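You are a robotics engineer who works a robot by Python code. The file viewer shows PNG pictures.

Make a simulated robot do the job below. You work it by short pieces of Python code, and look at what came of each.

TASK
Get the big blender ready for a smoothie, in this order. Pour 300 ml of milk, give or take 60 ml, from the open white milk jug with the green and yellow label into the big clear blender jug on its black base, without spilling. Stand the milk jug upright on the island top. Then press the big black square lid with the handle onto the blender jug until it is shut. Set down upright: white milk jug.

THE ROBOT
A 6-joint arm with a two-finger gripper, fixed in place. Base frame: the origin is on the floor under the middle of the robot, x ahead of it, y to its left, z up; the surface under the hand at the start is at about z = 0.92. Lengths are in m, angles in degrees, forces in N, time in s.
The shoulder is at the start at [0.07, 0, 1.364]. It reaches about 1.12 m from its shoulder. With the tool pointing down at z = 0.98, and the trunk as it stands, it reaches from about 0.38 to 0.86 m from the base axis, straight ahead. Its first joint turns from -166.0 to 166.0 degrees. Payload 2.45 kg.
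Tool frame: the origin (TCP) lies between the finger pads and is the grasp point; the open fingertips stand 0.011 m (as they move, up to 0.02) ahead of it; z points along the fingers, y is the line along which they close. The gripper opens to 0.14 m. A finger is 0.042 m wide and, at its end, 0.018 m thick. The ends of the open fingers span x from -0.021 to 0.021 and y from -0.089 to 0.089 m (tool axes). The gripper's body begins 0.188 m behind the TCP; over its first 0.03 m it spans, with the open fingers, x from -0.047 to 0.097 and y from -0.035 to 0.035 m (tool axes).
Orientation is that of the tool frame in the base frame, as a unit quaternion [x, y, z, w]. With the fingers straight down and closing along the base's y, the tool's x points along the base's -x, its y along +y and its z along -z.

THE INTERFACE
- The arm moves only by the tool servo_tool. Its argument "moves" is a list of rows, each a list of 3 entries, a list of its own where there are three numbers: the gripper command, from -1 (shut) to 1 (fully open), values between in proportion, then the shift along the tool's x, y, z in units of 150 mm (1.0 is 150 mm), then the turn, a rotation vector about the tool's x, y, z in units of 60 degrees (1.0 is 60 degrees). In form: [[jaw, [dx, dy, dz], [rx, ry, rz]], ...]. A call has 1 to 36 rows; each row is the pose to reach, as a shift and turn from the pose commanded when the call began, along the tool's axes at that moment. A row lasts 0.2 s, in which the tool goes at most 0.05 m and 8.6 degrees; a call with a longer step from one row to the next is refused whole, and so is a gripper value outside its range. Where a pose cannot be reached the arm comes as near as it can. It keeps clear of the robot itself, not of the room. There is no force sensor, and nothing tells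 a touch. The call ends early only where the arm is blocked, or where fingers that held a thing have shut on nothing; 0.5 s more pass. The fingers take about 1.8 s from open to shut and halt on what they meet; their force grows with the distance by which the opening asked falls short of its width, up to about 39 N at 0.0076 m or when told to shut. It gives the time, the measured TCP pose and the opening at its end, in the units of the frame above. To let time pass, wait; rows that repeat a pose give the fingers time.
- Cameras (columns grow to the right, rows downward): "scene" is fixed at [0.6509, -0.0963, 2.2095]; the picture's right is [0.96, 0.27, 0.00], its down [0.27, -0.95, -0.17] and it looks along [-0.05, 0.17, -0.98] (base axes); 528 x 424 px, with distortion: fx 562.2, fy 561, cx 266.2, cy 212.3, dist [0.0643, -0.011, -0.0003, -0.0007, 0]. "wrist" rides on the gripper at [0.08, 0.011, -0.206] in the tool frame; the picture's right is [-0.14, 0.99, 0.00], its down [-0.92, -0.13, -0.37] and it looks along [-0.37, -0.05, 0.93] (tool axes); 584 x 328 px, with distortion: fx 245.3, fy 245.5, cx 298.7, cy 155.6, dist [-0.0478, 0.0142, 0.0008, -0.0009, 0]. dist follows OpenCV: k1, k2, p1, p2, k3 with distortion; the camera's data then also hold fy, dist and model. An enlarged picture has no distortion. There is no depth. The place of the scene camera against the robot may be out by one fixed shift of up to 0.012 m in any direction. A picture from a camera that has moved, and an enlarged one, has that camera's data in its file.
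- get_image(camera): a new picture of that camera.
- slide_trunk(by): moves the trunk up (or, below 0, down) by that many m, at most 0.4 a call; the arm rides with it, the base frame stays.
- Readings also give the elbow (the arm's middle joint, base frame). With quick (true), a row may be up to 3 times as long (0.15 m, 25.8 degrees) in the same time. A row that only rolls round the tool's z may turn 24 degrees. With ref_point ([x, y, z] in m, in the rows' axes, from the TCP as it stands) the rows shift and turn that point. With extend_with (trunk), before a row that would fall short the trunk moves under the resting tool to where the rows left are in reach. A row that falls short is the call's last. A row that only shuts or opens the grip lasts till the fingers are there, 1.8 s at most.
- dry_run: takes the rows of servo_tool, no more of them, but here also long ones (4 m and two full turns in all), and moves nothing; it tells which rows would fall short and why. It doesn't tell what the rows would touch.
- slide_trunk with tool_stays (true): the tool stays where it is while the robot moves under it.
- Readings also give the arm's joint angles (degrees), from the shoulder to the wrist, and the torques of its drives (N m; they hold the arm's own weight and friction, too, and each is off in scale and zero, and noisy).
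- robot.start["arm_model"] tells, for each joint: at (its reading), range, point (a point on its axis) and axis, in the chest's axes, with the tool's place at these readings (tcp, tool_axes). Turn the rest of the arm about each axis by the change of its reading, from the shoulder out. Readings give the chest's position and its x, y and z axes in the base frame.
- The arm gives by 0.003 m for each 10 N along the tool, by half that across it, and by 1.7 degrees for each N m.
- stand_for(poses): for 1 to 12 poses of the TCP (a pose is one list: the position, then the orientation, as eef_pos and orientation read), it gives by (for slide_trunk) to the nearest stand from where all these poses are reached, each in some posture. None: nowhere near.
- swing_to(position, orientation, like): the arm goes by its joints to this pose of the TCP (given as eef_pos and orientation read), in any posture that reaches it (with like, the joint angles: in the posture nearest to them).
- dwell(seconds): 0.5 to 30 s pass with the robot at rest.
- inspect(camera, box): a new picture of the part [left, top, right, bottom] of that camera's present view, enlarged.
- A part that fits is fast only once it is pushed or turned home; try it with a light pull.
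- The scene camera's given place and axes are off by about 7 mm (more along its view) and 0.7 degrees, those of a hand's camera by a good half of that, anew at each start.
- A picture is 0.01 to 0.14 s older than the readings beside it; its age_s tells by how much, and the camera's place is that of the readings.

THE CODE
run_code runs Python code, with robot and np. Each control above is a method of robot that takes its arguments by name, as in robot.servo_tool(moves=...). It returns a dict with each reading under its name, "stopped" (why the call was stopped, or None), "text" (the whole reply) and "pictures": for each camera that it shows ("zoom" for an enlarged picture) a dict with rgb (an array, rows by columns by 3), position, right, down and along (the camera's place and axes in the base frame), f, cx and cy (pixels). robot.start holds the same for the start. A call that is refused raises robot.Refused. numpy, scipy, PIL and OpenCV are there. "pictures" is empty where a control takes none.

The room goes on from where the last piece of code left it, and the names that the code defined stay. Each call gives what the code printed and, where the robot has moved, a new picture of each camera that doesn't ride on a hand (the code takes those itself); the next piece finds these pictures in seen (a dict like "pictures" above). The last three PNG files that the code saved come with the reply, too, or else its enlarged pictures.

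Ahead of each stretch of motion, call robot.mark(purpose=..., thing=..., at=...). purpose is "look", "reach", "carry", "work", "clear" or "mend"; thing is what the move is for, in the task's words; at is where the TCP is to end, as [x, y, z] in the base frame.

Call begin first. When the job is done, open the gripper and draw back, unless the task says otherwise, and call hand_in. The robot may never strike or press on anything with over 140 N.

Request:
begin()

```text
The code runs in /workdir/runs/start0.
time: 0.0
eef_pos: [0.4881, -0.0686, 1.604]
orientation: [0.0, 1.0, 0.0, 0.0]
finger_gap: 0.1401
joint angles: [9.4, 3.7, 0.0, 69.8, 0.0, 106.5, -9.5]
joint torques: [-1.3, -13.51, -1.42, -12.53, -0.15, 0.12, 0.15]
elbow: [0.1397, -0.0096, 1.7762]
trunk travel left (down, up): [-0.174, 0.056]
chest position: [0.0389, 0.0002, 1.3638]
chest axes: [[1.0, 0.0004, 0.0], [-0.0004, 1.0, 0.0], [0.0, 0.0, 1.0]]
at 0 s; pictures: scene
```

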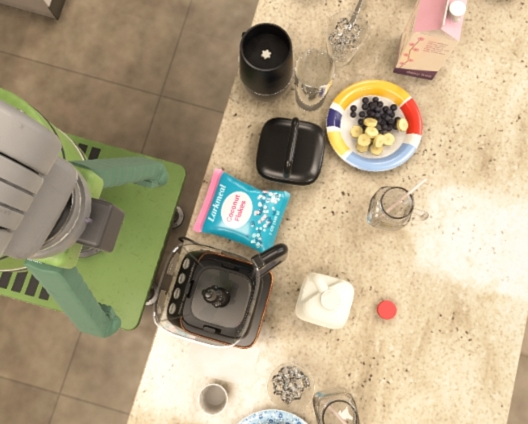

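```python
from PIL import Image
import cv2, json
print({k:v for k,v in robot.start.items() if k not in('pictures','text')})
def save(p,n,s=1):
    im=Image.fromarray(p['rgb'])
    if s!=1: im=im.resize((int(im.width*s),int(im.height*s)),Image.LANCZOS)
    im.save(n)
def meta(p): return {k:v for k,v in p.items() if k!='rgb'}
S0=robot.get_image(camera='scene')['pictures']['scene']; print(meta(S0))
W0=robot.get_image(camera='wrist')['pictures']['wrist']; print(meta(W0))
save(S0,'s0.png',2); save(W0,'w0.png',2)
Z0=robot.inspect(camera='scene',box=[140,210,400,370])['pictures']['zoom']; print(meta(Z0),Z0['rgb'].shape)
save(Z0,'z0.png',2)
```

```text
{'stopped': None, 'time': 0.0, 'eef_pos': [0.4881, -0.0686, 1.604], 'orientation': [0.0, 1.0, 0.0, 0.0], 'finger_gap': 0.1401, 'joint angles': [9.4, 3.7, 0.0, 69.8, 0.0, 106.5, -9.5], 'joint torques': [-1.3, -13.51, -1.42, -12.53, -0.15, 0.12, 0.15], 'elbow': [0.1397, -0.0096, 1.7762], 'trunk travel left (down, up)': [-0.174, 0.056], 'chest position': [0.0389, 0.0002, 1.3638], 'chest axes': [[1.0, 0.0004, 0.0], [-0.0004, 1.0, 0.0], [0.0, 0.0, 1.0]], 'arm_model': {'at': [9.43, 3.72, 0.0, 69.8, -0.01, 106.48, -9.49], 'range': [[-164.0, 164.0], [-84.0, 118.0], [0.0, 0.0], [2.0, 147.0], [-164.0, 164.0], [-115.0, 115.0], [-172.0, 172.0]], 'point': [[0.03, 0.0, -0.175], [0.03, 0.0, 0.0], [0.038, -0.0013, 0.1245], [0.096, -0.011, 0.4125], [0.2011, -0.0284, 0.4858], [0.4481, -0.0694, 0.5599], [0.4481, -0.0694, 0.4899]], 'axis': [[0.0, 0.0, -1.0], [0.1638, 0.9865, 0.0], [0.0, 0.0, 0.0], [0.1638, 0.9865, 0.0], [0.946, -0.157, 0.2837], [0.1638, 0.9865, -0.0002], [0.0, -0.0002, -1.0]], 'slides': [False, False, False, False, False, False, False], 'tcp': [0.4481, -0.0695, 0.2399], 'tool_axes': [[-1.0, -0.001, 0.0], [-0.001, 1.0, -0.0002], [0.0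, -0.0002, -1.0]]}}
{'position': array([ 0.6509, -0.0963,  2.2095]), 'right': array([0.962 , 0.2729, 0.    ]), 'down': array([ 0.2688, -0.9476, -0.1727]), 'along': array([-0.0471,  0.1661, -0.985 ]), 'f': 562.2, 'cx': 266.2, 'cy': 212.3, 'fy': 561.0, 'dist': array([ 0.0643, -0.011 , -0.0003, -0.0007,  0.    ]), 'model': 'radial', 'age_s': 0.042}
{'position': array([ 0.4086, -0.0576,  1.8091]), 'right': array([1.351e-01, 9.908e-01, 2.000e-04]), 'down': array([ 0.9209, -0.1257,  0.369 ]), 'along': array([ 0.3656, -0.0496, -0.9294]), 'f': 245.3, 'cx': 298.7, 'cy': 155.6, 'fy': 245.5, 'dist': array([-0.0478,  0.0142,  0.0008, -0.0009,  0.    ]), 'model': 'radial', 'age_s': 0.046}
{'position': array([ 0.6509, -0.0963,  2.2095]), 'right': array([0.962 , 0.2729, 0.    ]), 'down': array([ 0.2688, -0.9476, -0.1727]), 'along': array([-0.0471,  0.1661, -0.985 ]), 'f': 1145.4, 'cx': 256.1, 'cy': 54.6, 'age_s': 0.042} (425, 528, 3)
at 0 s; pictures: s0.png, w0.png, z0.png
```

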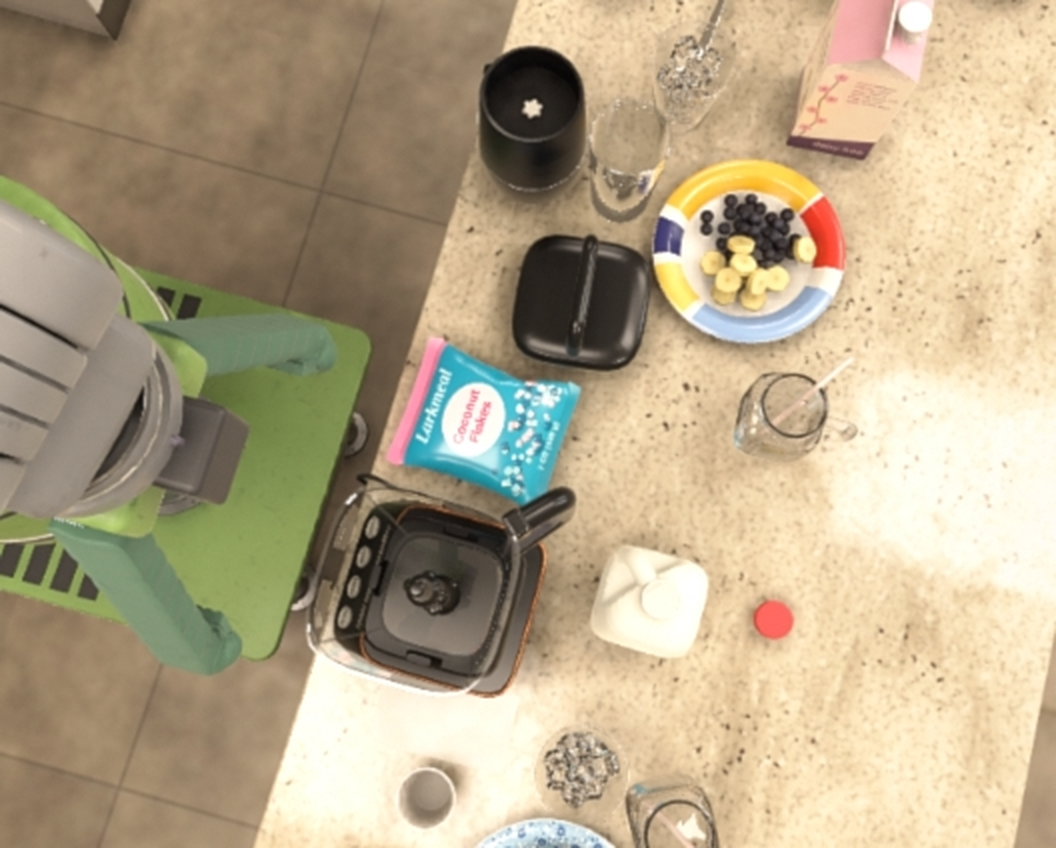

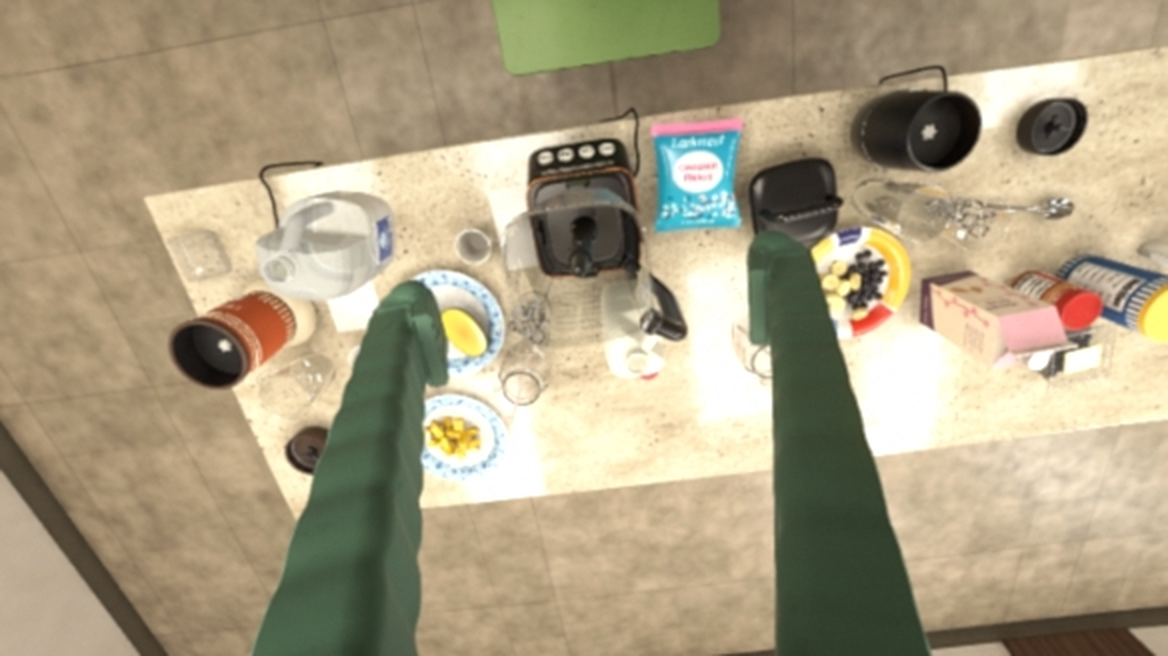

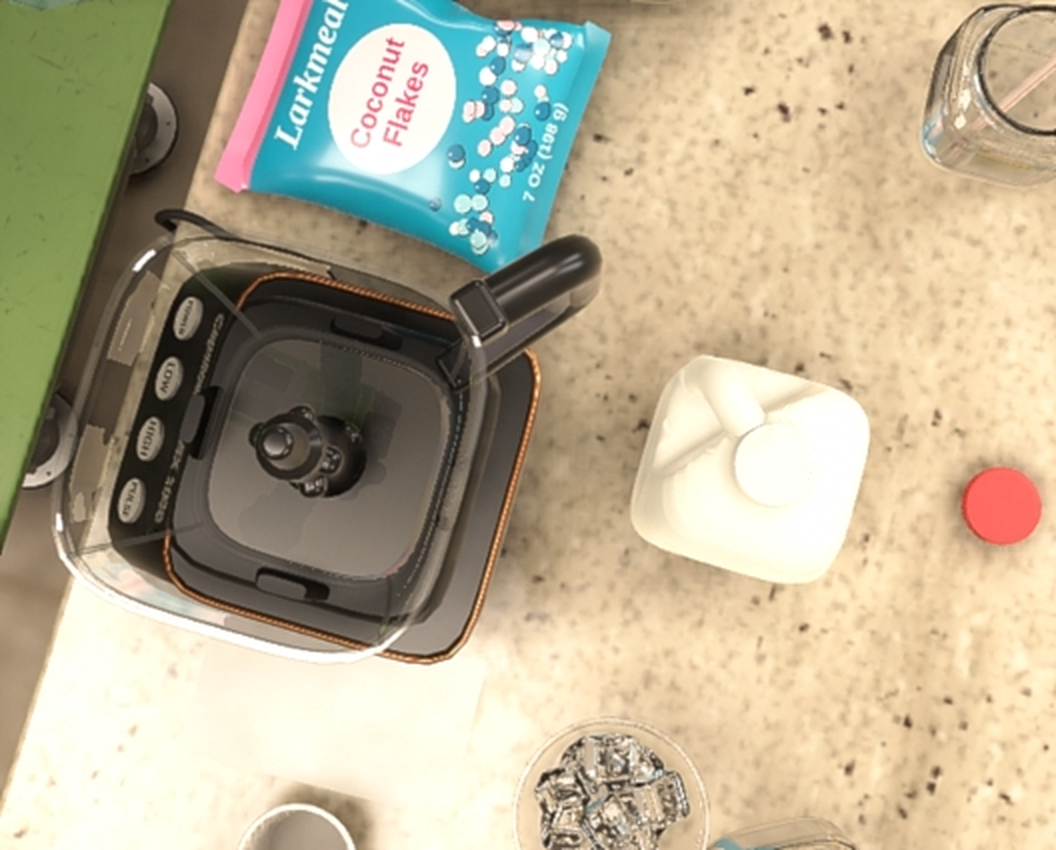

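```python
def zoom(cam,box,n=None,s=2):
    p=robot.inspect(camera=cam,box=box)['pictures']['zoom']
    if n: save(p,n,s)
    return p
Zm=zoom('scene',[280,262,370,334],'zm.png')
Zw=zoom('wrist',[230,60,370,200],'zw.png')
Zl=zoom('scene',[245,110,335,190],'zl.png')
for p in (Zm,Zw,Zl): print(meta(p),p['rgb'].shape)
```

```text
{'position': array([ 0.6509, -0.0963,  2.2095]), 'right': array([0.962 , 0.2729, 0.    ]), 'down': array([ 0.2688, -0.9476, -0.1727]), 'along': array([-0.0471,  0.1661, -0.985 ]), 'f': 3305.6, 'cx': -81.1, 'cy': -291.2, 'age_s': 0.042} (425, 528, 3)
{'position': array([ 0.4086, -0.0576,  1.8091]), 'right': array([1.351e-01, 9.908e-01, 2.000e-04]), 'down': array([ 0.9209, -0.1257,  0.369 ]), 'along': array([ 0.3656, -0.0496, -0.9294]), 'f': 568.2, 'cx': 288.6, 'cy': 224.0, 'age_s': 0.046} (327, 584, 3)
{'position': array([ 0.6509, -0.0963,  2.2095]), 'right': array([0.962 , 0.2729, 0.    ]), 'down': array([ 0.2688, -0.9476, -0.1727]), 'along': array([-0.0471,  0.1661, -0.985 ]), 'f': 2987.9, 'cx': 137.5, 'cy': 543.5, 'age_s': 0.042} (425, 528, 3)
at 0 s; pictures: zm.png, zw.png, zl.png
```

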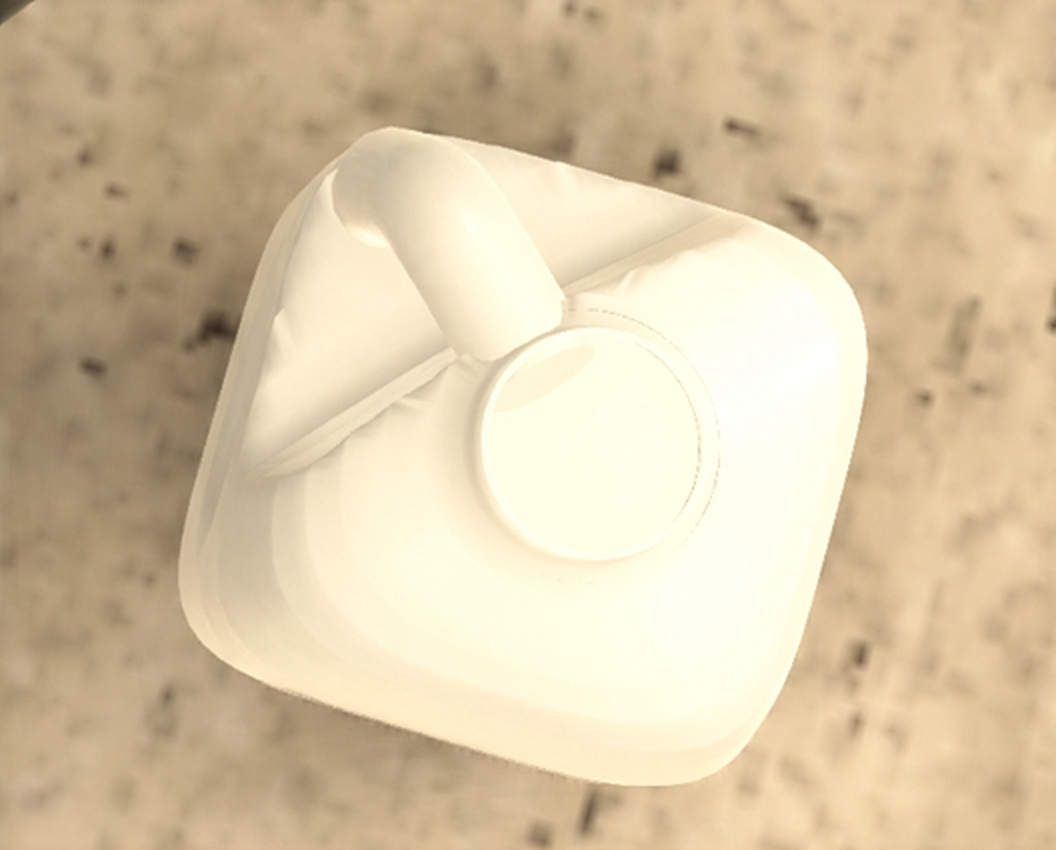

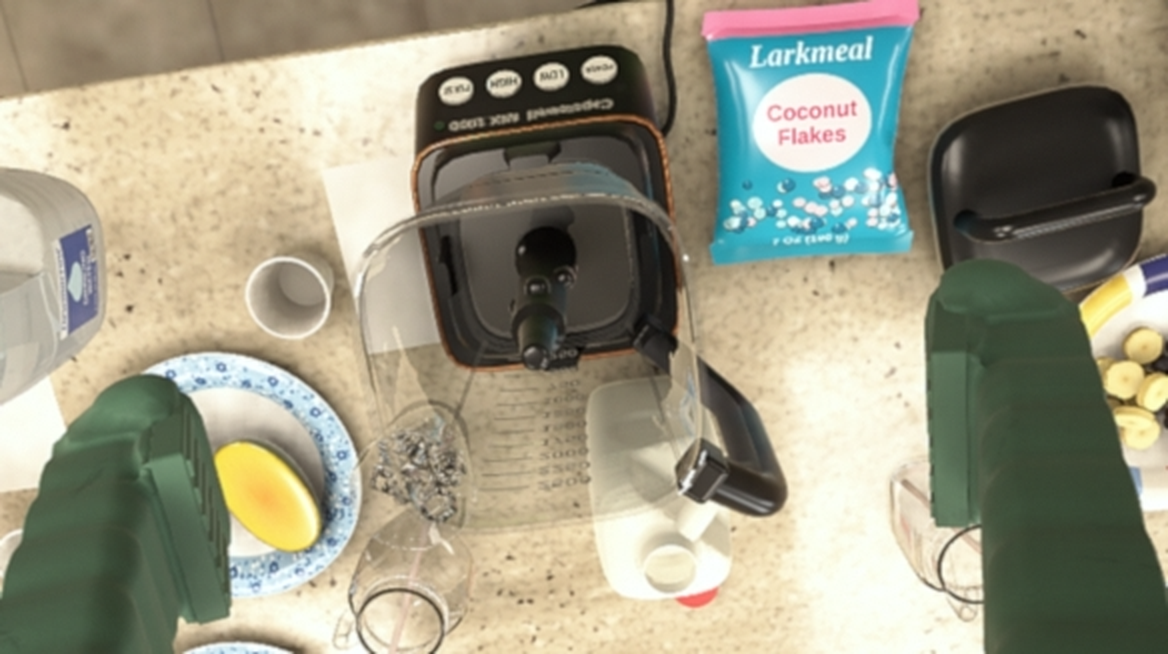

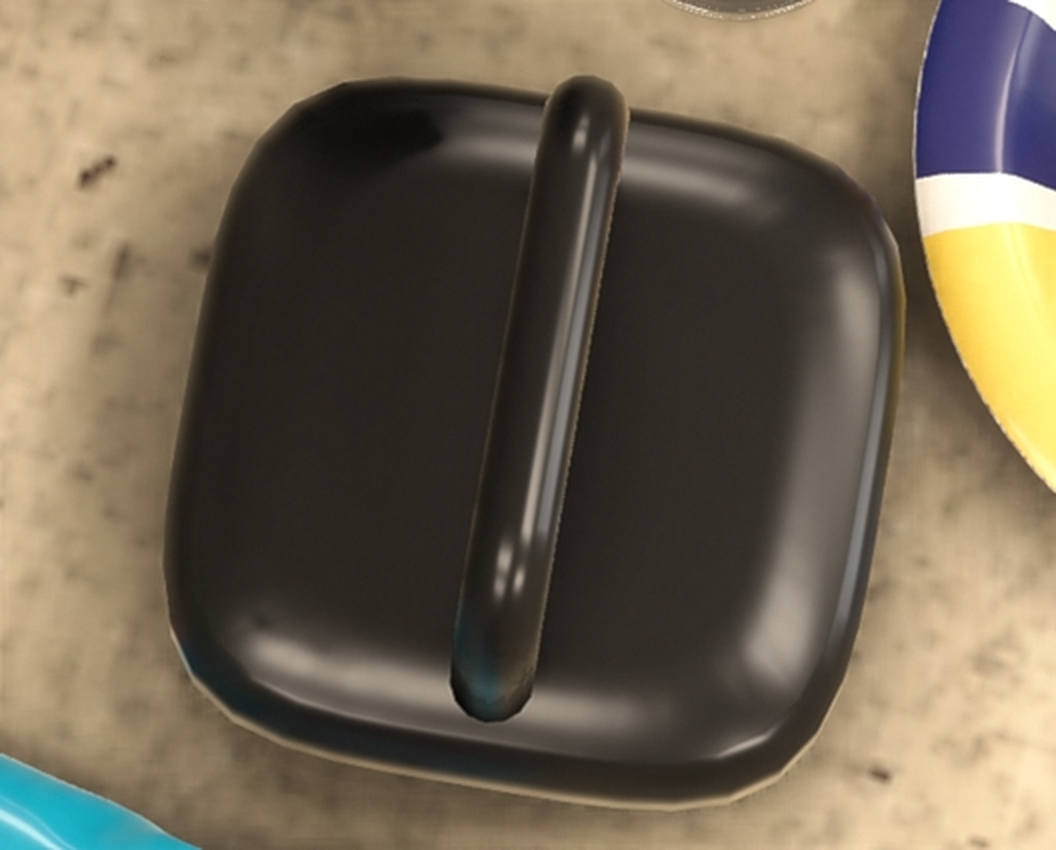

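```python
Zw1=zoom('wrist',[285,135,350,195],'zw1.png')
Zw2=zoom('wrist',[245,85,335,180],'zw2.png')
Zw3=zoom('wrist',[365,72,435,128],'zw3.png')
for p in (Zw1,Zw2,Zw3): print(meta(p),p['rgb'].shape)
```

```text
{'position': array([ 0.4086, -0.0576,  1.8091]), 'right': array([1.351e-01, 9.908e-01, 2.000e-04]), 'down': array([ 0.9209, -0.1257,  0.369 ]), 'along': array([ 0.3656, -0.0496, -0.9294]), 'f': 1334.2, 'cx': 189.1, 'cy': 112.4, 'age_s': 0.046} (327, 584, 3)
{'position': array([ 0.4086, -0.0576,  1.8091]), 'right': array([1.351e-01, 9.908e-01, 2.000e-04]), 'down': array([ 0.9209, -0.1257,  0.369 ]), 'along': array([ 0.3656, -0.0496, -0.9294]), 'f': 841.5, 'cx': 321.7, 'cy': 243.4, 'age_s': 0.046} (327, 584, 3)
{'position': array([ 0.4086, -0.0576,  1.8091]), 'right': array([1.351e-01, 9.908e-01, 2.000e-04]), 'down': array([ 0.9209, -0.1257,  0.369 ]), 'along': array([ 0.3656, -0.0496, -0.9294]), 'f': 1393.8, 'cx': -292.8, 'cy': 484.5, 'age_s': 0.046} (327, 584, 3)
at 0 s; pictures: zw1.png, zw2.png, zw3.png
```

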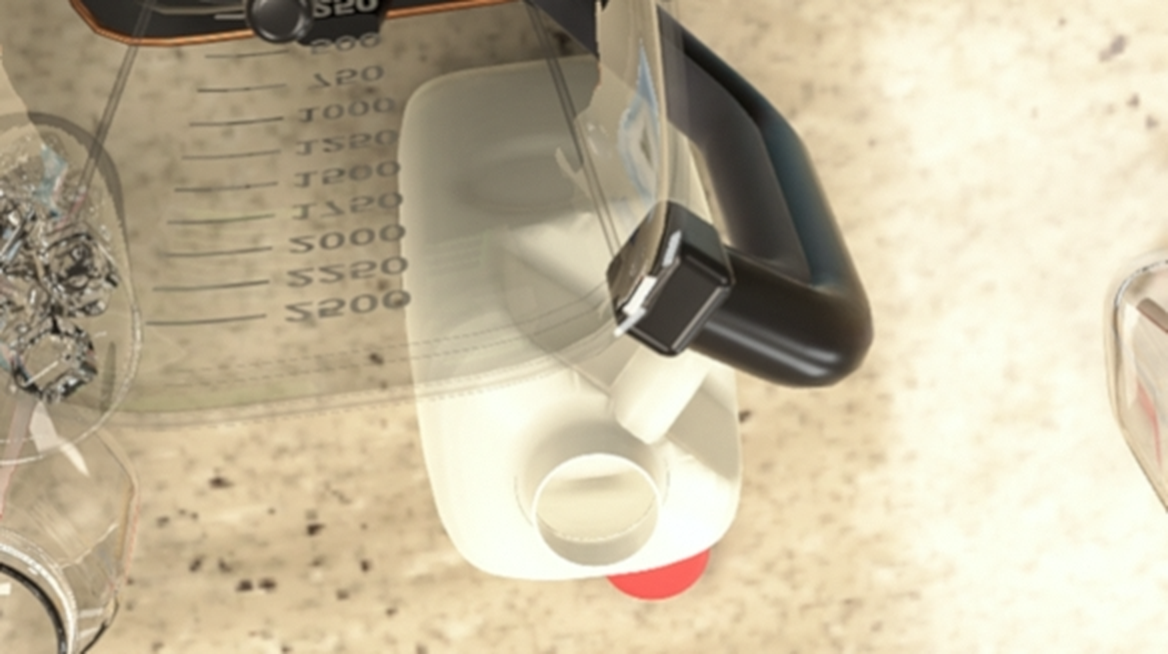

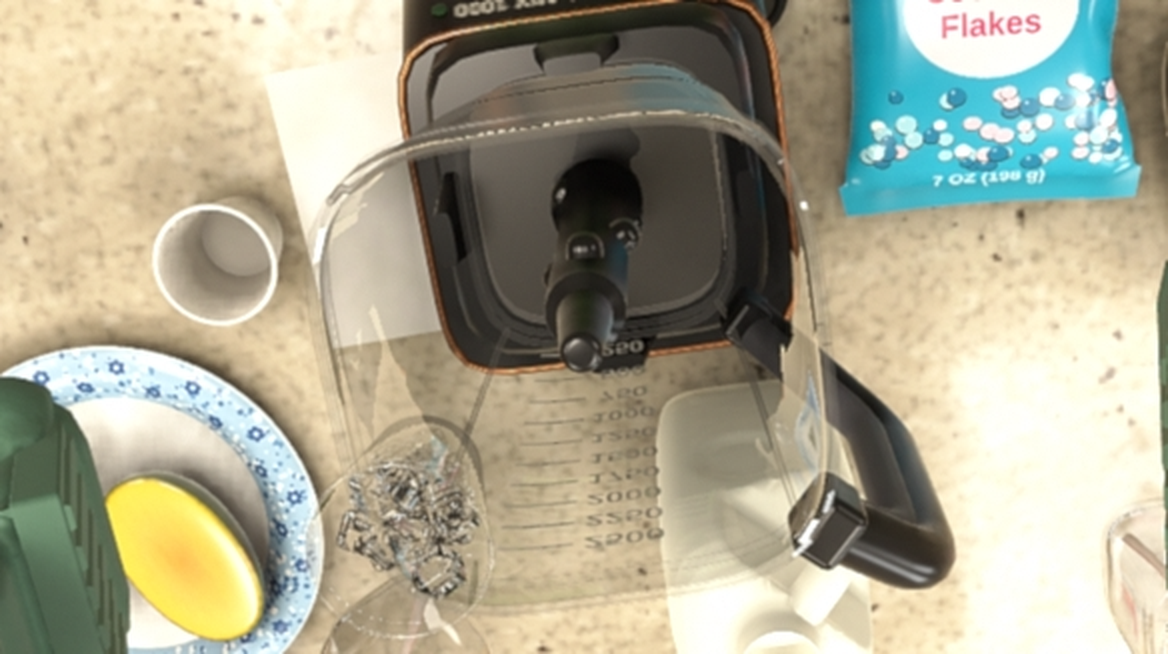

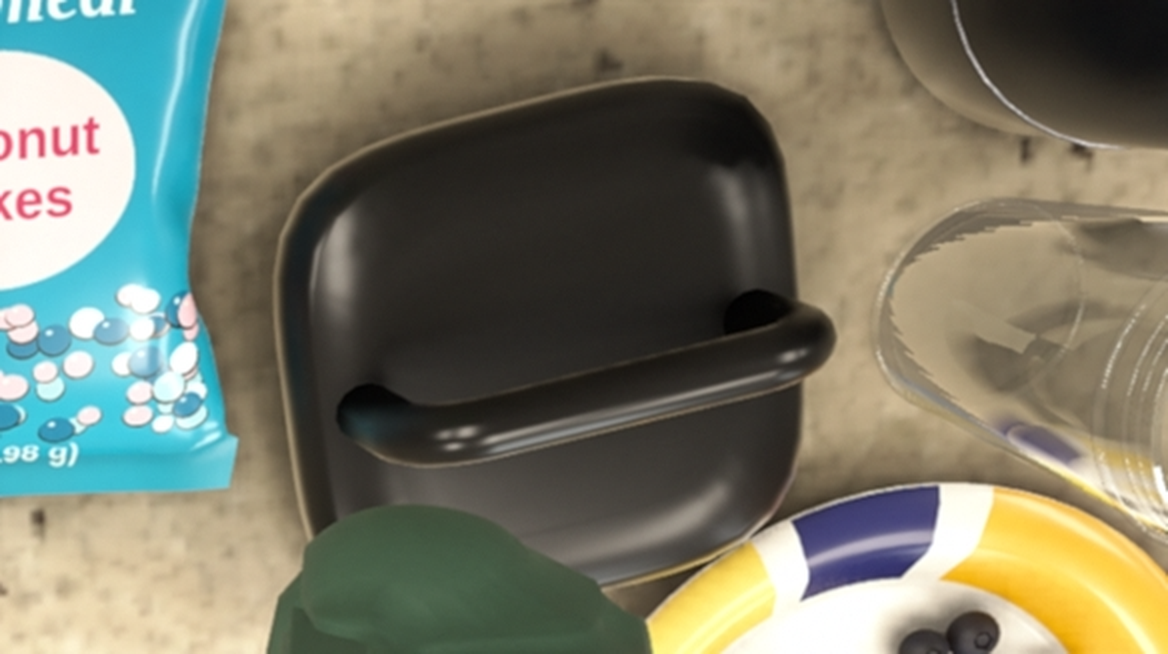

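```python
from scipy.spatial.transform import Rotation as R
np.set_printoptions(precision=4,suppress=True,linewidth=150)
def ray(p,u,v,s=2):
    u=(u+0.5)/s-0.5; v=(v+0.5)/s-0.5
    if 'dist' in p:
        K=np.array([[p['f'],0,p['cx']],[0,p['fy'],p['cy']],[0,0,1.]])
        x,y=cv2.undistortPoints(np.array([[[u,v]]],float),K,np.array(p['dist']))[0,0]
    else: x=(u-p['cx'])/p['f']; y=(v-p['cy'])/p['f']
    d=x*np.array(p['right'])+y*np.array(p['down'])+np.array(p['along'])
    return np.array(p['position']),d/np.linalg.norm(d)
def atz(p,u,v,z,s=2):
    o,d=ray(p,u,v,s); return o+d*(z-o[2])/d[2]
def tri(*rays):
    A=np.zeros((3,3));b=np.zeros(3)
    for o,d in rays:
        M=np.eye(3)-np.outer(d,d);A+=M;b+=M@o
    X=np.linalg.solve(A,b)
    return X,[round(float(np.linalg.norm(np.cross(X-o,d))),4) for o,d in rays]
def proj(p,X,s=2):
    X=np.atleast_2d(X)-np.array(p['position'])
    c=np.stack([X@np.array(p['right']),X@np.array(p['down']),X@np.array(p['along'])],1)
    if 'dist' in p:
        K=np.array([[p['f'],0,p['cx']],[0,p['fy'],p['cy']],[0,0,1.]])
        uv=cv2.projectPoints(c,np.zeros(3),np.zeros(3),K,np.array(p['dist']))[0][:,0]
    else: uv=c[:,:2]/c[:,2:]*p['f']+[p['cx'],p['cy']]
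    return (uv+0.5)*s-0.5
print('mouth',tri(ray(Zm,597,443),ray(Zw1,597,510)))
print('column top',tri(ray(Z0,276,443),ray(Zw2,581,353)))
print('cap',tri(ray(Z0,1002,505),ray(Zw1,655,555)))
print('POWER',tri(ray(Z0,188,318),ray(Zw,599,70)))
print('PULSE',tri(ray(Z0,132,501),ray(Zw,456,91)))
print('bag corner',tri(ray(Z0,610,32),ray(Zw,912,250)))
print('bag corner2',tri(ray(Z0,217,180),ray(Zw,704,14)))
print('cup',tri(ray(S0,427,796),ray(Zw,288,297)))
print('handle block',tri(ray(Z0,478,307),ray(Zw1,675,301)))
print('lid handle foot',tri(ray(Zl,492,682),ray(Zw3,372,413)))
print('star',tri(ray(S0,532,107),ray(W0,929,131)))
Zb=zoom('scene',[148,232,292,354],'zb.png')
```

```text
mouth (array([ 0.7609, -0.0438,  1.1489]), [0.0004, 0.0004])
column top (array([ 0.556 , -0.0966,  1.3171]), [0.0003, 0.0003])
cap (array([ 0.9145, -0.0186,  0.903 ]), [0.0006, 0.0006])
POWER (array([ 0.4567, -0.0476,  0.9888]), [0.0016, 0.0016])
PULSE (array([ 0.4571, -0.147 ,  0.9915]), [0.0015, 0.0015])
bag corner (array([0.6306, 0.1824, 0.9066]), [0.0005, 0.0005])
bag corner2 (array([0.4332, 0.0378, 0.8869]), [0.0018, 0.0018])
cup (array([ 0.5911, -0.3036,  0.957 ]), [0.0027, 0.0027])
handle block (array([ 0.6173, -0.0273,  1.3378]), [0.0011, 0.0011])
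lid handle foot (array([0.6105, 0.2218, 0.9213]), [0.0, 0.0])
star (array([0.4919, 0.4622, 1.    ]), [0.0011, 0.0011])
at 0 s; pictures: zb.png
```

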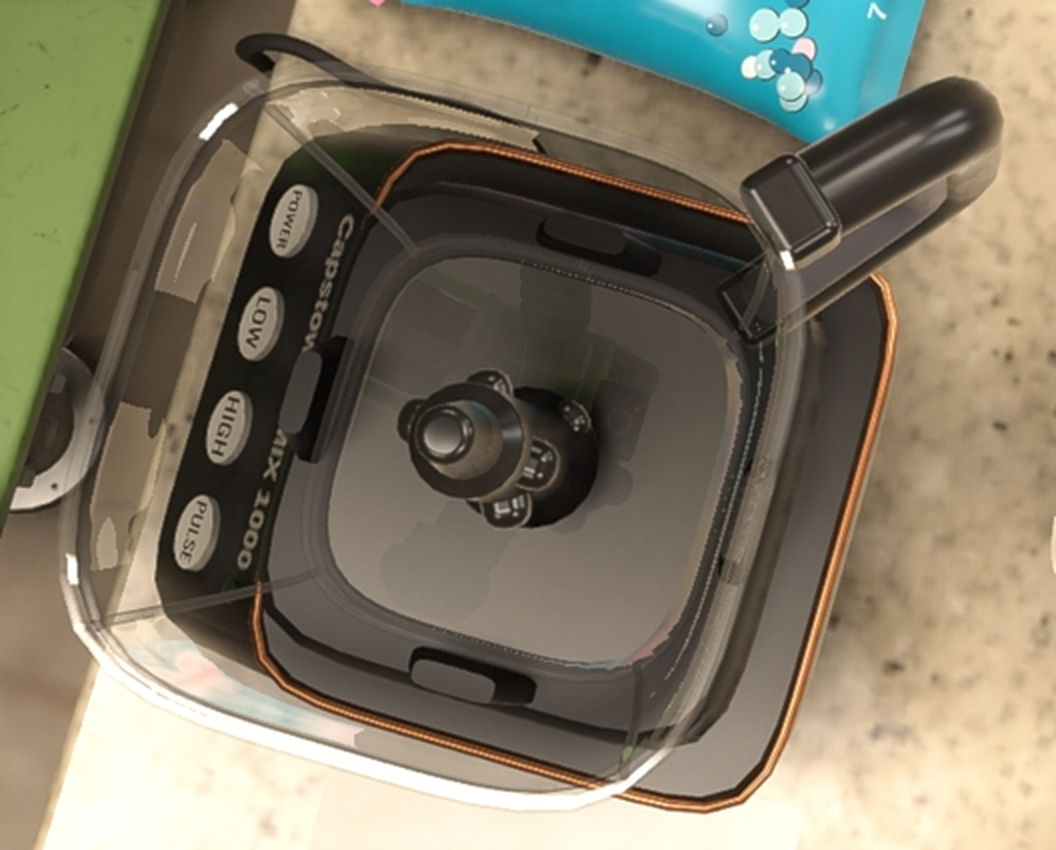

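```python
Zf=zoom('scene',[0,145,200,345],'zf.png')
Zf1=zoom('wrist',[330,105,480,260],'zf1.png')
Zf2=zoom('wrist',[120,125,270,280],'zf2.png')
```

```text
at 0 s; pictures: zf.png, zf1.png, zf2.png
```

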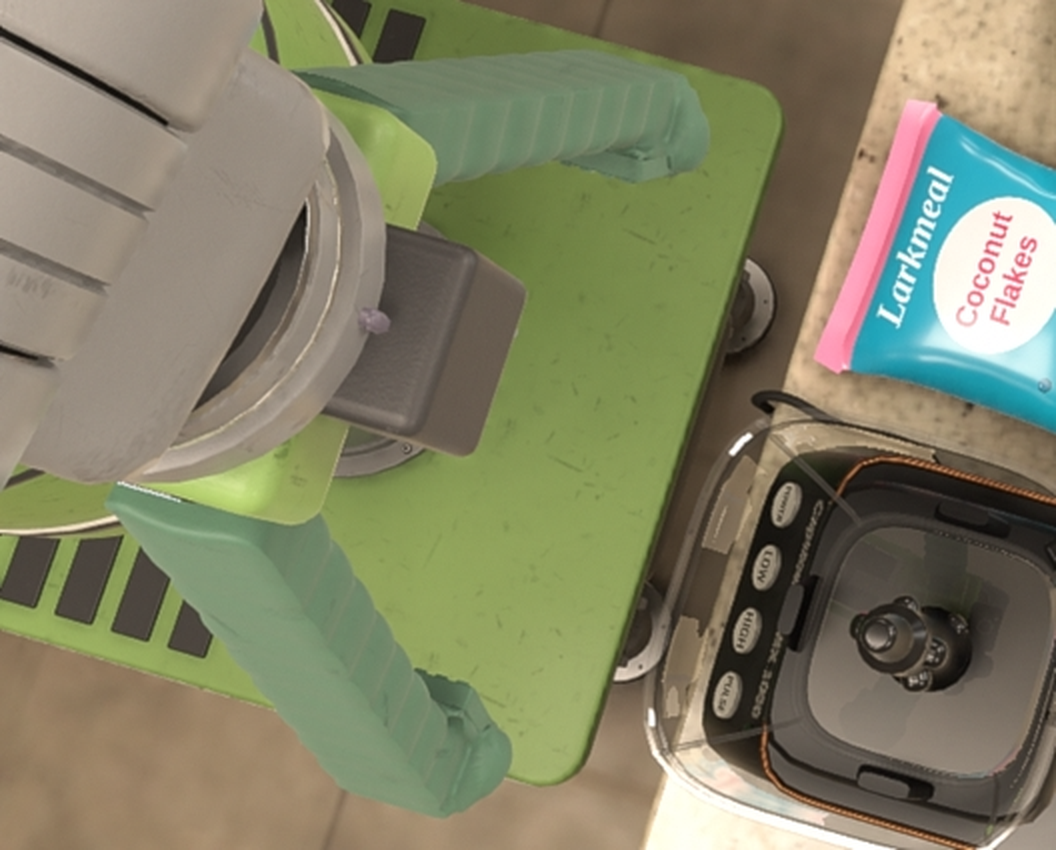

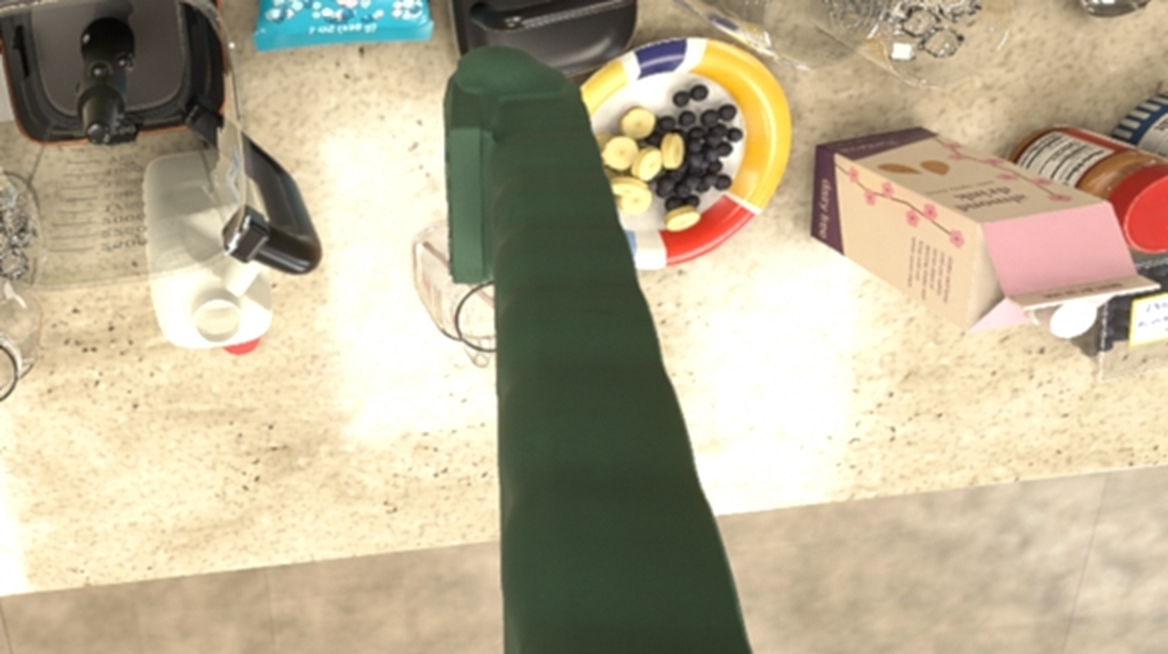

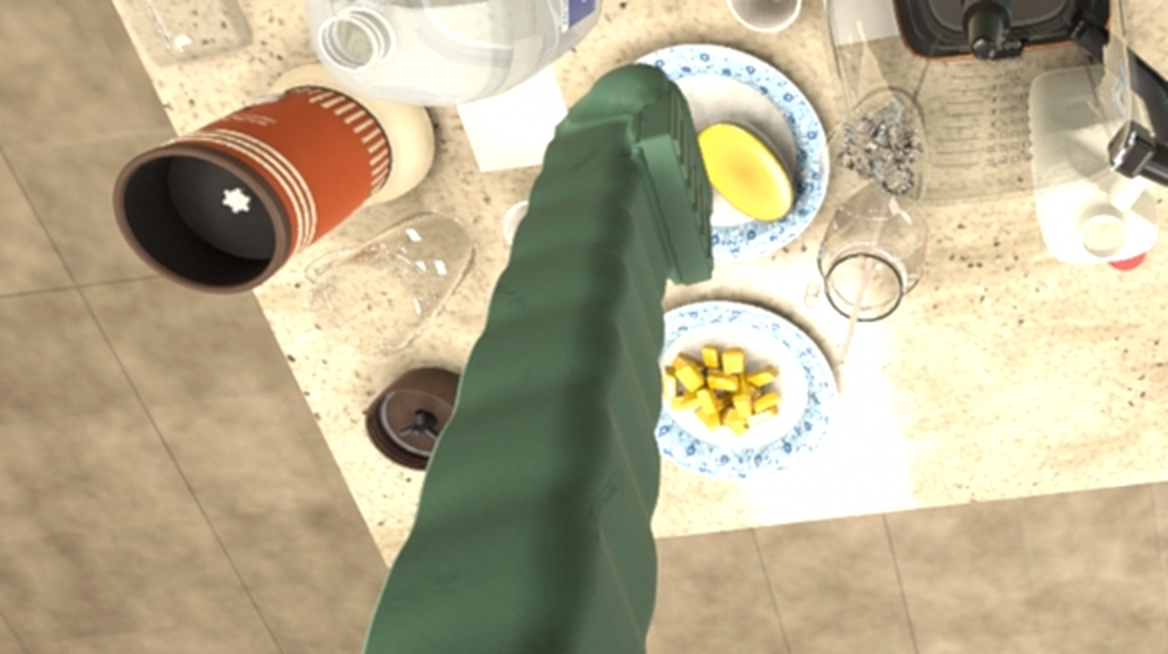

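```python
P0=np.array(robot.start['eef_pos']); R0=R.from_quat(robot.start['orientation']).as_matrix()
def tool_at_x(p,u,v,x):
    o,d=ray(p,u,v); o=R0.T@(o-P0); d=R0.T@d
    return o+d*(x-o[0])/d[0]
print('right pad');
for uv in [(449,130),(452,280),(483,280)]: print(tool_at_x(Zf1,*uv,0.016))
print('right finger inner')
for uv in [(495,280),(498,400),(502,520),(505,650)]: print(tool_at_x(Zf1,*uv,0.015),tool_at_x(Zf1,*uv,-0.015))
print('left pad')
for uv in [(668,140),(706,278),(680,282)]: print(tool_at_x(Zf2,*uv,0.016))
for uv in [(682,95),(711,185)]: print(tool_at_x(Zf2,*uv,-0.016))
print('left finger inner')
for uv in [(665,290),(662,400),(655,520),(645,650)]: print(tool_at_x(Zf2,*uv,0.015),tool_at_x(Zf2,*uv,-0.015))
print('left outer')
for uv in [(550,145),(500,290),(440,450),(370,640)]: print(tool_at_x(Zf2,*uv,0.019))
def ortho(p,z,x0,x1,y0,y1,res=0.001):
    xs=np.arange(x0,x1,res); ys=np.arange(y1,y0,-res)
    X,Y=np.meshgrid(xs,ys); uv=proj(p,np.stack([X.ravel(),Y.ravel(),np.full(X.size,z)],1),1).astype(np.float32)
    return cv2.remap(p['rgb'],uv[:,0].reshape(X.shape),uv[:,1].reshape(X.shape),cv2.INTER_CUBIC)
def grid(im,x0,x1,y0,y1,res,step):
    im=im.copy()
    for x in np.arange(np.ceil(x0/step)*step,x1,step):
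        c=int(round((x-x0)/res)); cv2.line(im,(c,0),(c,im.shape[0]),(0,120,255),1); cv2.putText(im,'%.2f'%x,(c+2,12),0,0.4,(255,0,0),1)
    for y in np.arange(np.ceil(y0/step)*step,y1,step):
        r=int(round((y1-y)/res)); cv2.line(im,(0,r),(im.shape[1],r),(0,120,255),1); cv2.putText(im,'%.2f'%y,(2,r-2),0,0.4,(255,0,0),1)
    return im
a=(0.35,1.2,-0.65,0.45)
Image.fromarray(np.hstack([grid(ortho(p,0.92,*a,0.0012),*a,0.0012,0.1) for p in (S0,W0)])).save('o.png')
```

```text
right pad
[ 0.016   0.0626 -0.0208]
[ 0.016   0.0453 -0.0823]
[ 0.016   0.0491 -0.0834]
right finger inner
[ 0.015   0.0512 -0.0819] [-0.015   0.0699 -0.0246]
[ 0.015   0.0423 -0.11  ] [-0.015   0.0568 -0.0657]
[ 0.015   0.0363 -0.1292] [-0.015   0.048  -0.0938]
[ 0.015   0.0315 -0.1441] [-0.015   0.0411 -0.1157]
left pad
[ 0.016 -0.066 -0.026]
[ 0.016  -0.0412 -0.084 ]
[ 0.016  -0.0448 -0.0843]
[-0.016  -0.1141  0.1063]
[-0.016  -0.081   0.0265]
left finger inner
[ 0.015  -0.0472 -0.0842] [-0.015  -0.0743 -0.028 ]
[ 0.015  -0.0388 -0.1102] [-0.015 -0.062 -0.066]
[ 0.015  -0.0329 -0.1297] [-0.015  -0.0533 -0.0946]
[ 0.015  -0.0285 -0.1448] [-0.015  -0.0468 -0.1167]
left outer
[ 0.019  -0.0872 -0.0287]
[ 0.019  -0.0685 -0.086 ]
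[ 0.019  -0.0578 -0.1204]
[ 0.019  -0.0502 -0.1447]
at 0 s; pictures: o.png
```

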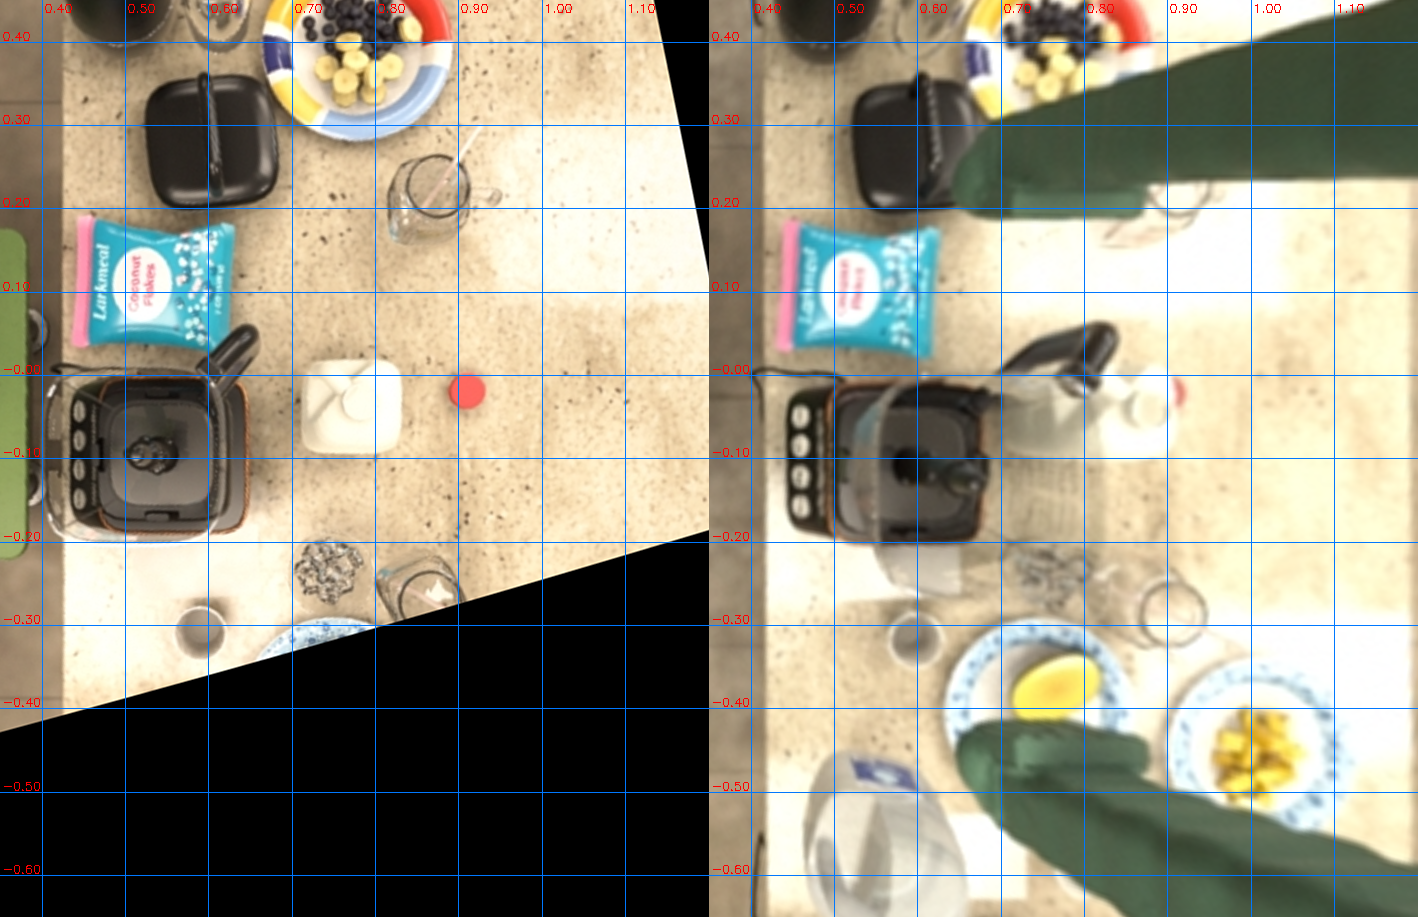

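```python
from scipy.optimize import least_squares
from scipy.spatial.transform import Slerp
from scipy.interpolate import CubicSpline, PchipInterpolator
AM=robot.start['arm_model']; CH=np.array(robot.start['chest position'])
def fk(q,ch=None):
    ch=CH if ch is None else ch
    Rm=np.eye(3);t=np.zeros(3);pts=[]
    for i in range(7):
        p=np.array(AM['point'][i]);a=np.array(AM['axis'][i]); pts.append(Rm@p+t+ch)
        if np.linalg.norm(a)<.5: continue
        r=R.from_rotvec(a/np.linalg.norm(a)*np.radians(q[i]-AM['at'][i])).as_matrix()
        t=t+Rm@(p-r@p); Rm=Rm@r
    return Rm@np.array(AM['tcp'])+t+ch, Rm@np.array(AM['tool_axes']).T, np.array(pts)
IDX=[0,1,3,4,5,6]
def ik(P,Rm,q0):
    def f(x):
        q=np.zeros(7);q[IDX]=x;p,r,_=fk(q)
        return np.r_[(p-P)*5,R.from_matrix(r@Rm.T).as_rotvec()]
    s=least_squares(f,np.array(q0,float)[IDX]); q=np.zeros(7);q[IDX]=s.x
    return q,np.linalg.norm(s.fun)
def Rg(al,yaw=0):
    c,s=np.cos(np.radians(al)),np.sin(np.radians(al))
    return R.from_euler('z',yaw,degrees=True).as_matrix()@np.array([[0,s,-c],[1,0,0],[0,-c,-s]]).T
def follow(poses,q,show=True):
    for P,Rm in poses:
        q,e=ik(P,Rm,q)
        if show: print(np.round(P,3),np.round(q,0),round(e,4),'wrist',np.round(fk(q)[2][5],3),'elb',np.round(fk(q)[2][3],2))
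    return q
def spline(keys,n=200):
    Ps=np.array([k[0] for k in keys],float); Rs=R.from_matrix([k[1] for k in keys])
    d=[max(np.linalg.norm(Ps[i+1]-Ps[i])/0.05,np.degrees((Rs[i+1]*Rs[i].inv()).magnitude())/8.6) for i in range(len(keys)-1)]
    t=np.r_[0,np.cumsum(d)]; tt=np.linspace(0,t[-1],n)
    rv=(Rs*Rs[0].inv()).as_rotvec()
    P=PchipInterpolator(t,Ps)(tt); Q=(R.from_rotvec(PchipInterpolator(t,rv)(tt))*Rs[0]).as_matrix()
    return list(zip(P,Q))
def resample(dense,vmax=0.04,wmax=7.5,ramp=3):
    Ps=np.array([k[0] for k in dense]);Rs=R.from_matrix([k[1] for k in dense])
    d=np.maximum(np.linalg.norm(np.diff(Ps,axis=0),axis=1)/vmax,np.degrees((Rs[1:]*Rs[:-1].inv()).magnitude())/wmax)+1e-9
    s=np.r_[0,np.cumsum(d)]
    n=1
    while True:
        v=np.array([min(1,(i+1)/(ramp+.0),(n-i)/(ramp+.0)) for i in range(n)])
        if v.sum()>=s[-1]: break
        n+=1
    ss=np.minimum(np.cumsum(v)/v.sum()*s[-1],s[-1])
    sl=Slerp(s,Rs)
    return [(np.array([np.interp(x,s,Ps[:,j]) for j in range(3)]),sl(x).as_matrix()) for x in ss]
CMD=[P0.copy(),R0.copy()]
def rows(poses,jaw):
    P,Rm=CMD; jaw=np.broadcast_to(jaw,len(poses))
    return [[float(j),(Rm.T@(p-P)/0.15).tolist(),(np.degrees(R.from_matrix(Rm.T@r).as_rotvec())/60).tolist()] for (p,r),j in zip(poses,jaw)]
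LOG=[]
def go(poses,jaw,quiet=False):
    r=robot.servo_tool(moves=rows(poses,jaw))
    CMD[0],CMD[1]=np.array(poses[-1][0]),np.array(poses[-1][1])
    LOG.append(r)
    er=np.degrees(R.from_matrix(R.from_quat(r['orientation']).as_matrix()@CMD[1].T).as_rotvec())
    if not quiet or r['stopped']: print('t',r['time'],'stopped',r['stopped'],'pos',r['eef_pos'],'dpos',np.array(r['eef_pos'])-CMD[0],'drot',er.round(2),'gap',r['finger_gap'],'\n q',r['joint angles'],'tau',r['joint torques'],'chest',r['chest position'],list(r['pictures']))
    return r
keys=[(P0,R0),(np.array([0.68,0.10,1.47]),Rg(62,15)),(np.array([0.758,0.085,1.22]),Rg(45)),(np.array([0.758,0.04,1.075]),Rg(33)),(np.array([0.758,-0.045,1.015]),Rg(33))]
path=resample(spline(keys)); qg=follow(path,robot.start['joint angles'])
# pour over the jug's (-x,-y) corner
def pourR(th,az,cor=225):
    h=np.array([np.cos(np.radians(az)),np.sin(np.radians(az)),0])
    return R.from_rotvec(np.cross([0,0,1],h)*np.radians(th)).as_matrix()@R.from_euler('z',az-cor,degrees=True).as_matrix(),h
for az in (180,225):
    print(az); ps=[]
    for th in (0,20,40,60,80,100):
        Rj,h=pourR(th,az); m=np.array([0.555,-0.097,1.39])-h*(0.055+max(0,60-th)/60*0.1)
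        ps.append((m-Rj@[0,0,0.15],Rj@Rg(33)))
    follow(ps,qg)
print('handle tip',atz(Zb,1002,120,1.32),atz(Zb,955,77,1.32))
```

```text
[ 0.493 -0.062  1.604] [  8.   4.   0.  69.  -0. 106.  -6.] 0.0 wrist [ 0.49  -0.061  1.924] elb [ 0.14 -0.01  1.78]
[ 0.503 -0.049  1.603] [  6.   4.   0.  69.  -1. 105.   1.] 0.0 wrist [ 0.494 -0.044  1.923] elb [ 0.14 -0.01  1.78]
[ 0.519 -0.03   1.601] [  2.   5.   0.  69.  -2. 103.  11.] 0.0 wrist [ 0.5   -0.018  1.92 ] elb [ 0.14 -0.    1.78]
[ 0.534 -0.011  1.596] [ -1.   5.   0.  69.  -4. 101.  22.] 0.0 wrist [0.508 0.01  1.914] elb [0.15 0.   1.77]
[0.55  0.008 1.59 ] [-5.  7.  0. 69. -6. 99. 32.] 0.0 wrist [0.516 0.039 1.907] elb [0.16 0.01 1.77]
[0.567 0.026 1.582] [-9.  8.  0. 69. -9. 97. 43.] 0.0 wrist [0.527 0.069 1.896] elb [0.17 0.01 1.77]
[0.583 0.043 1.571] [-12.  10.   0.  68. -12.  96.  53.] 0.0 wrist [0.539 0.1   1.883] elb [0.18 0.02 1.77]
[0.601 0.06  1.558] [-15.  13.   0.  67. -15.  95.  63.] 0.0 wrist [0.554 0.131 1.866] elb [0.2  0.03 1.76]
[0.619 0.075 1.541] [-18.  16.   0.  66. -18.  94.  73.] 0.0 wrist [0.572 0.163 1.845] elb [0.22 0.05 1.75]
[0.639 0.088 1.521] [-20.  20.   0.  64. -21.  94.  82.] 0.0 wrist [0.593 0.194 1.819] elb [0.24 0.06 1.74]
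[0.661 0.097 1.495] [-22.  25.   0.  62. -25.  94.  91.] 0.0 wrist [0.618 0.224 1.785] elb [0.27 0.08 1.72]
[0.684 0.1   1.463] [-23.  30.   0.  59. -28.  95.  98.] 0.0 wrist [0.647 0.249 1.744] elb [0.29 0.1  1.7 ]
[0.703 0.099 1.429] [-24.  35.   0.  58. -31.  94. 103.] 0.0 wrist [0.672 0.264 1.701] elb [0.32 0.11 1.68]
[0.719 0.097 1.392] [-24.  40.   0.  56. -33.  94. 107.] 0.0 wrist [0.694 0.275 1.657] elb [0.34 0.12 1.66]
[0.732 0.095 1.355] [-24.  44.   0.  55. -34.  93. 110.] 0.0 wrist [0.714 0.285 1.612] elb [0.36 0.13 1.63]
[0.743 0.093 1.317] [-24.  49.   0.  53. -36.  93. 113.] 0.0 wrist [0.731 0.293 1.567] elb [0.38 0.14 1.61]
[0.752 0.09  1.278] [-24.  54.   0.  51. -38.  93. 116.] 0.0 wrist [0.746 0.3   1.52 ] elb [0.4  0.15 1.58]
[0.757 0.087 1.239] [-24.  58.   0.  50. -39.  93. 119.] 0.0 wrist [0.756 0.308 1.471] elb [0.41 0.15 1.55]
[0.758 0.082 1.2  ] [-25.  62.   0.  49. -41.  92. 122.] 0.0 wrist [0.759 0.315 1.419] elb [0.42 0.16 1.52]
[0.758 0.074 1.161] [-25.  67.   0.  49. -44.  91. 125.] 0.0 wrist [0.76  0.321 1.364] elb [0.43 0.17 1.49]
[0.758 0.063 1.123] [-25.  71.   0.  48. -47.  91. 128.] 0.0 wrist [0.759 0.322 1.31 ] elb [0.44 0.17 1.46]
[0.758 0.047 1.087] [-24.  75.   0.  48. -50.  90. 130.] 0.0 wrist [0.758 0.314 1.262] elb [0.44 0.17 1.43]
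[0.758 0.023 1.055] [-23.  76.   0.  50. -51.  87. 132.] 0.0 wrist [0.758 0.291 1.23 ] elb [0.45 0.16 1.42]
[ 0.758 -0.009  1.032] [-21.  77.   0.  53. -52.  83. 133.] 0.0 wrist [0.758 0.259 1.207] elb [0.46 0.15 1.42]
[ 0.758 -0.033  1.02 ] [-19.  77.   0.  55. -53.  81. 134.] 0.0 wrist [0.758 0.235 1.195] elb [0.46 0.13 1.42]
[ 0.758 -0.045  1.015] [-18.  77.   0.  56. -54.  80. 135.] 0.0 wrist [0.758 0.223 1.189] elb [0.46 0.13 1.42]
180
[ 0.71  -0.097  1.24 ] [ -7.  80.   0.  11. -43. 126. 126.] 0.1075 wrist [0.864 0.101 1.424] elb [0.48 0.05 1.4 ]
[ 0.728 -0.097  1.249] [ -7.  67.   0.  32. -35. 109. 145.] 0.0 wrist [0.847 0.093 1.478] elb [0.46 0.05 1.49]
[ 0.74  -0.097  1.275] [ -7.  47.   0.  61. -35.  85. 164.] 0.0 wrist [0.773 0.093 1.531] elb [0.4  0.04 1.62]
[ 0.74  -0.097  1.315] [ -9.  32.   0.  83. -42.  66. 182.] 0.0 wrist [0.684 0.093 1.567] elb [0.32 0.04 1.69]
[ 0.758 -0.097  1.364] [-10.  23.   0.  95. -56.  52. 205.] 0.0 wrist [0.619 0.093 1.581] elb [0.27 0.03 1.73]
[ 0.758 -0.097  1.416] [-11.  16.   0. 108. -80.  45. 237.] 0.0 wrist [0.553 0.093 1.573] elb [0.22 0.03 1.75]
225
[0.665 0.013 1.24 ] [-25.  47.   0.  81. -49.  87. 134.] 0.0 wrist [0.665 0.281 1.414] elb [0.37 0.14 1.62]
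[0.677 0.025 1.249] [-24.  36.   0.  91. -47.  71. 144.] 0.0 wrist [0.627 0.243 1.478] elb [0.32 0.11 1.68]
[0.686 0.034 1.275] [-21.  24.   0. 102. -46.  54. 153.] 0.0 wrist [0.575 0.191 1.531] elb [0.26 0.07 1.73]
[0.686 0.034 1.315] [-16.  12.   0. 114. -49.  35. 164.] 0.0 wrist [0.512 0.128 1.567] elb [0.19 0.04 1.76]
[0.698 0.046 1.364] [-12.   4.   0. 122. -61.  17. 183.] 0.0 wrist [0.466 0.082 1.581] elb [0.14 0.01 1.78]
[0.698 0.046 1.416] [ -6.  -2.   0. 130.  19. -10. 110.] 0.0 wrist [0.42  0.036 1.573] elb [0.1  0.   1.78]
handle tip [0.658 0.006 1.32 ] [0.6451 0.0126 1.32  ]
at 0 s; pictures: none, as the robot has not moved
```

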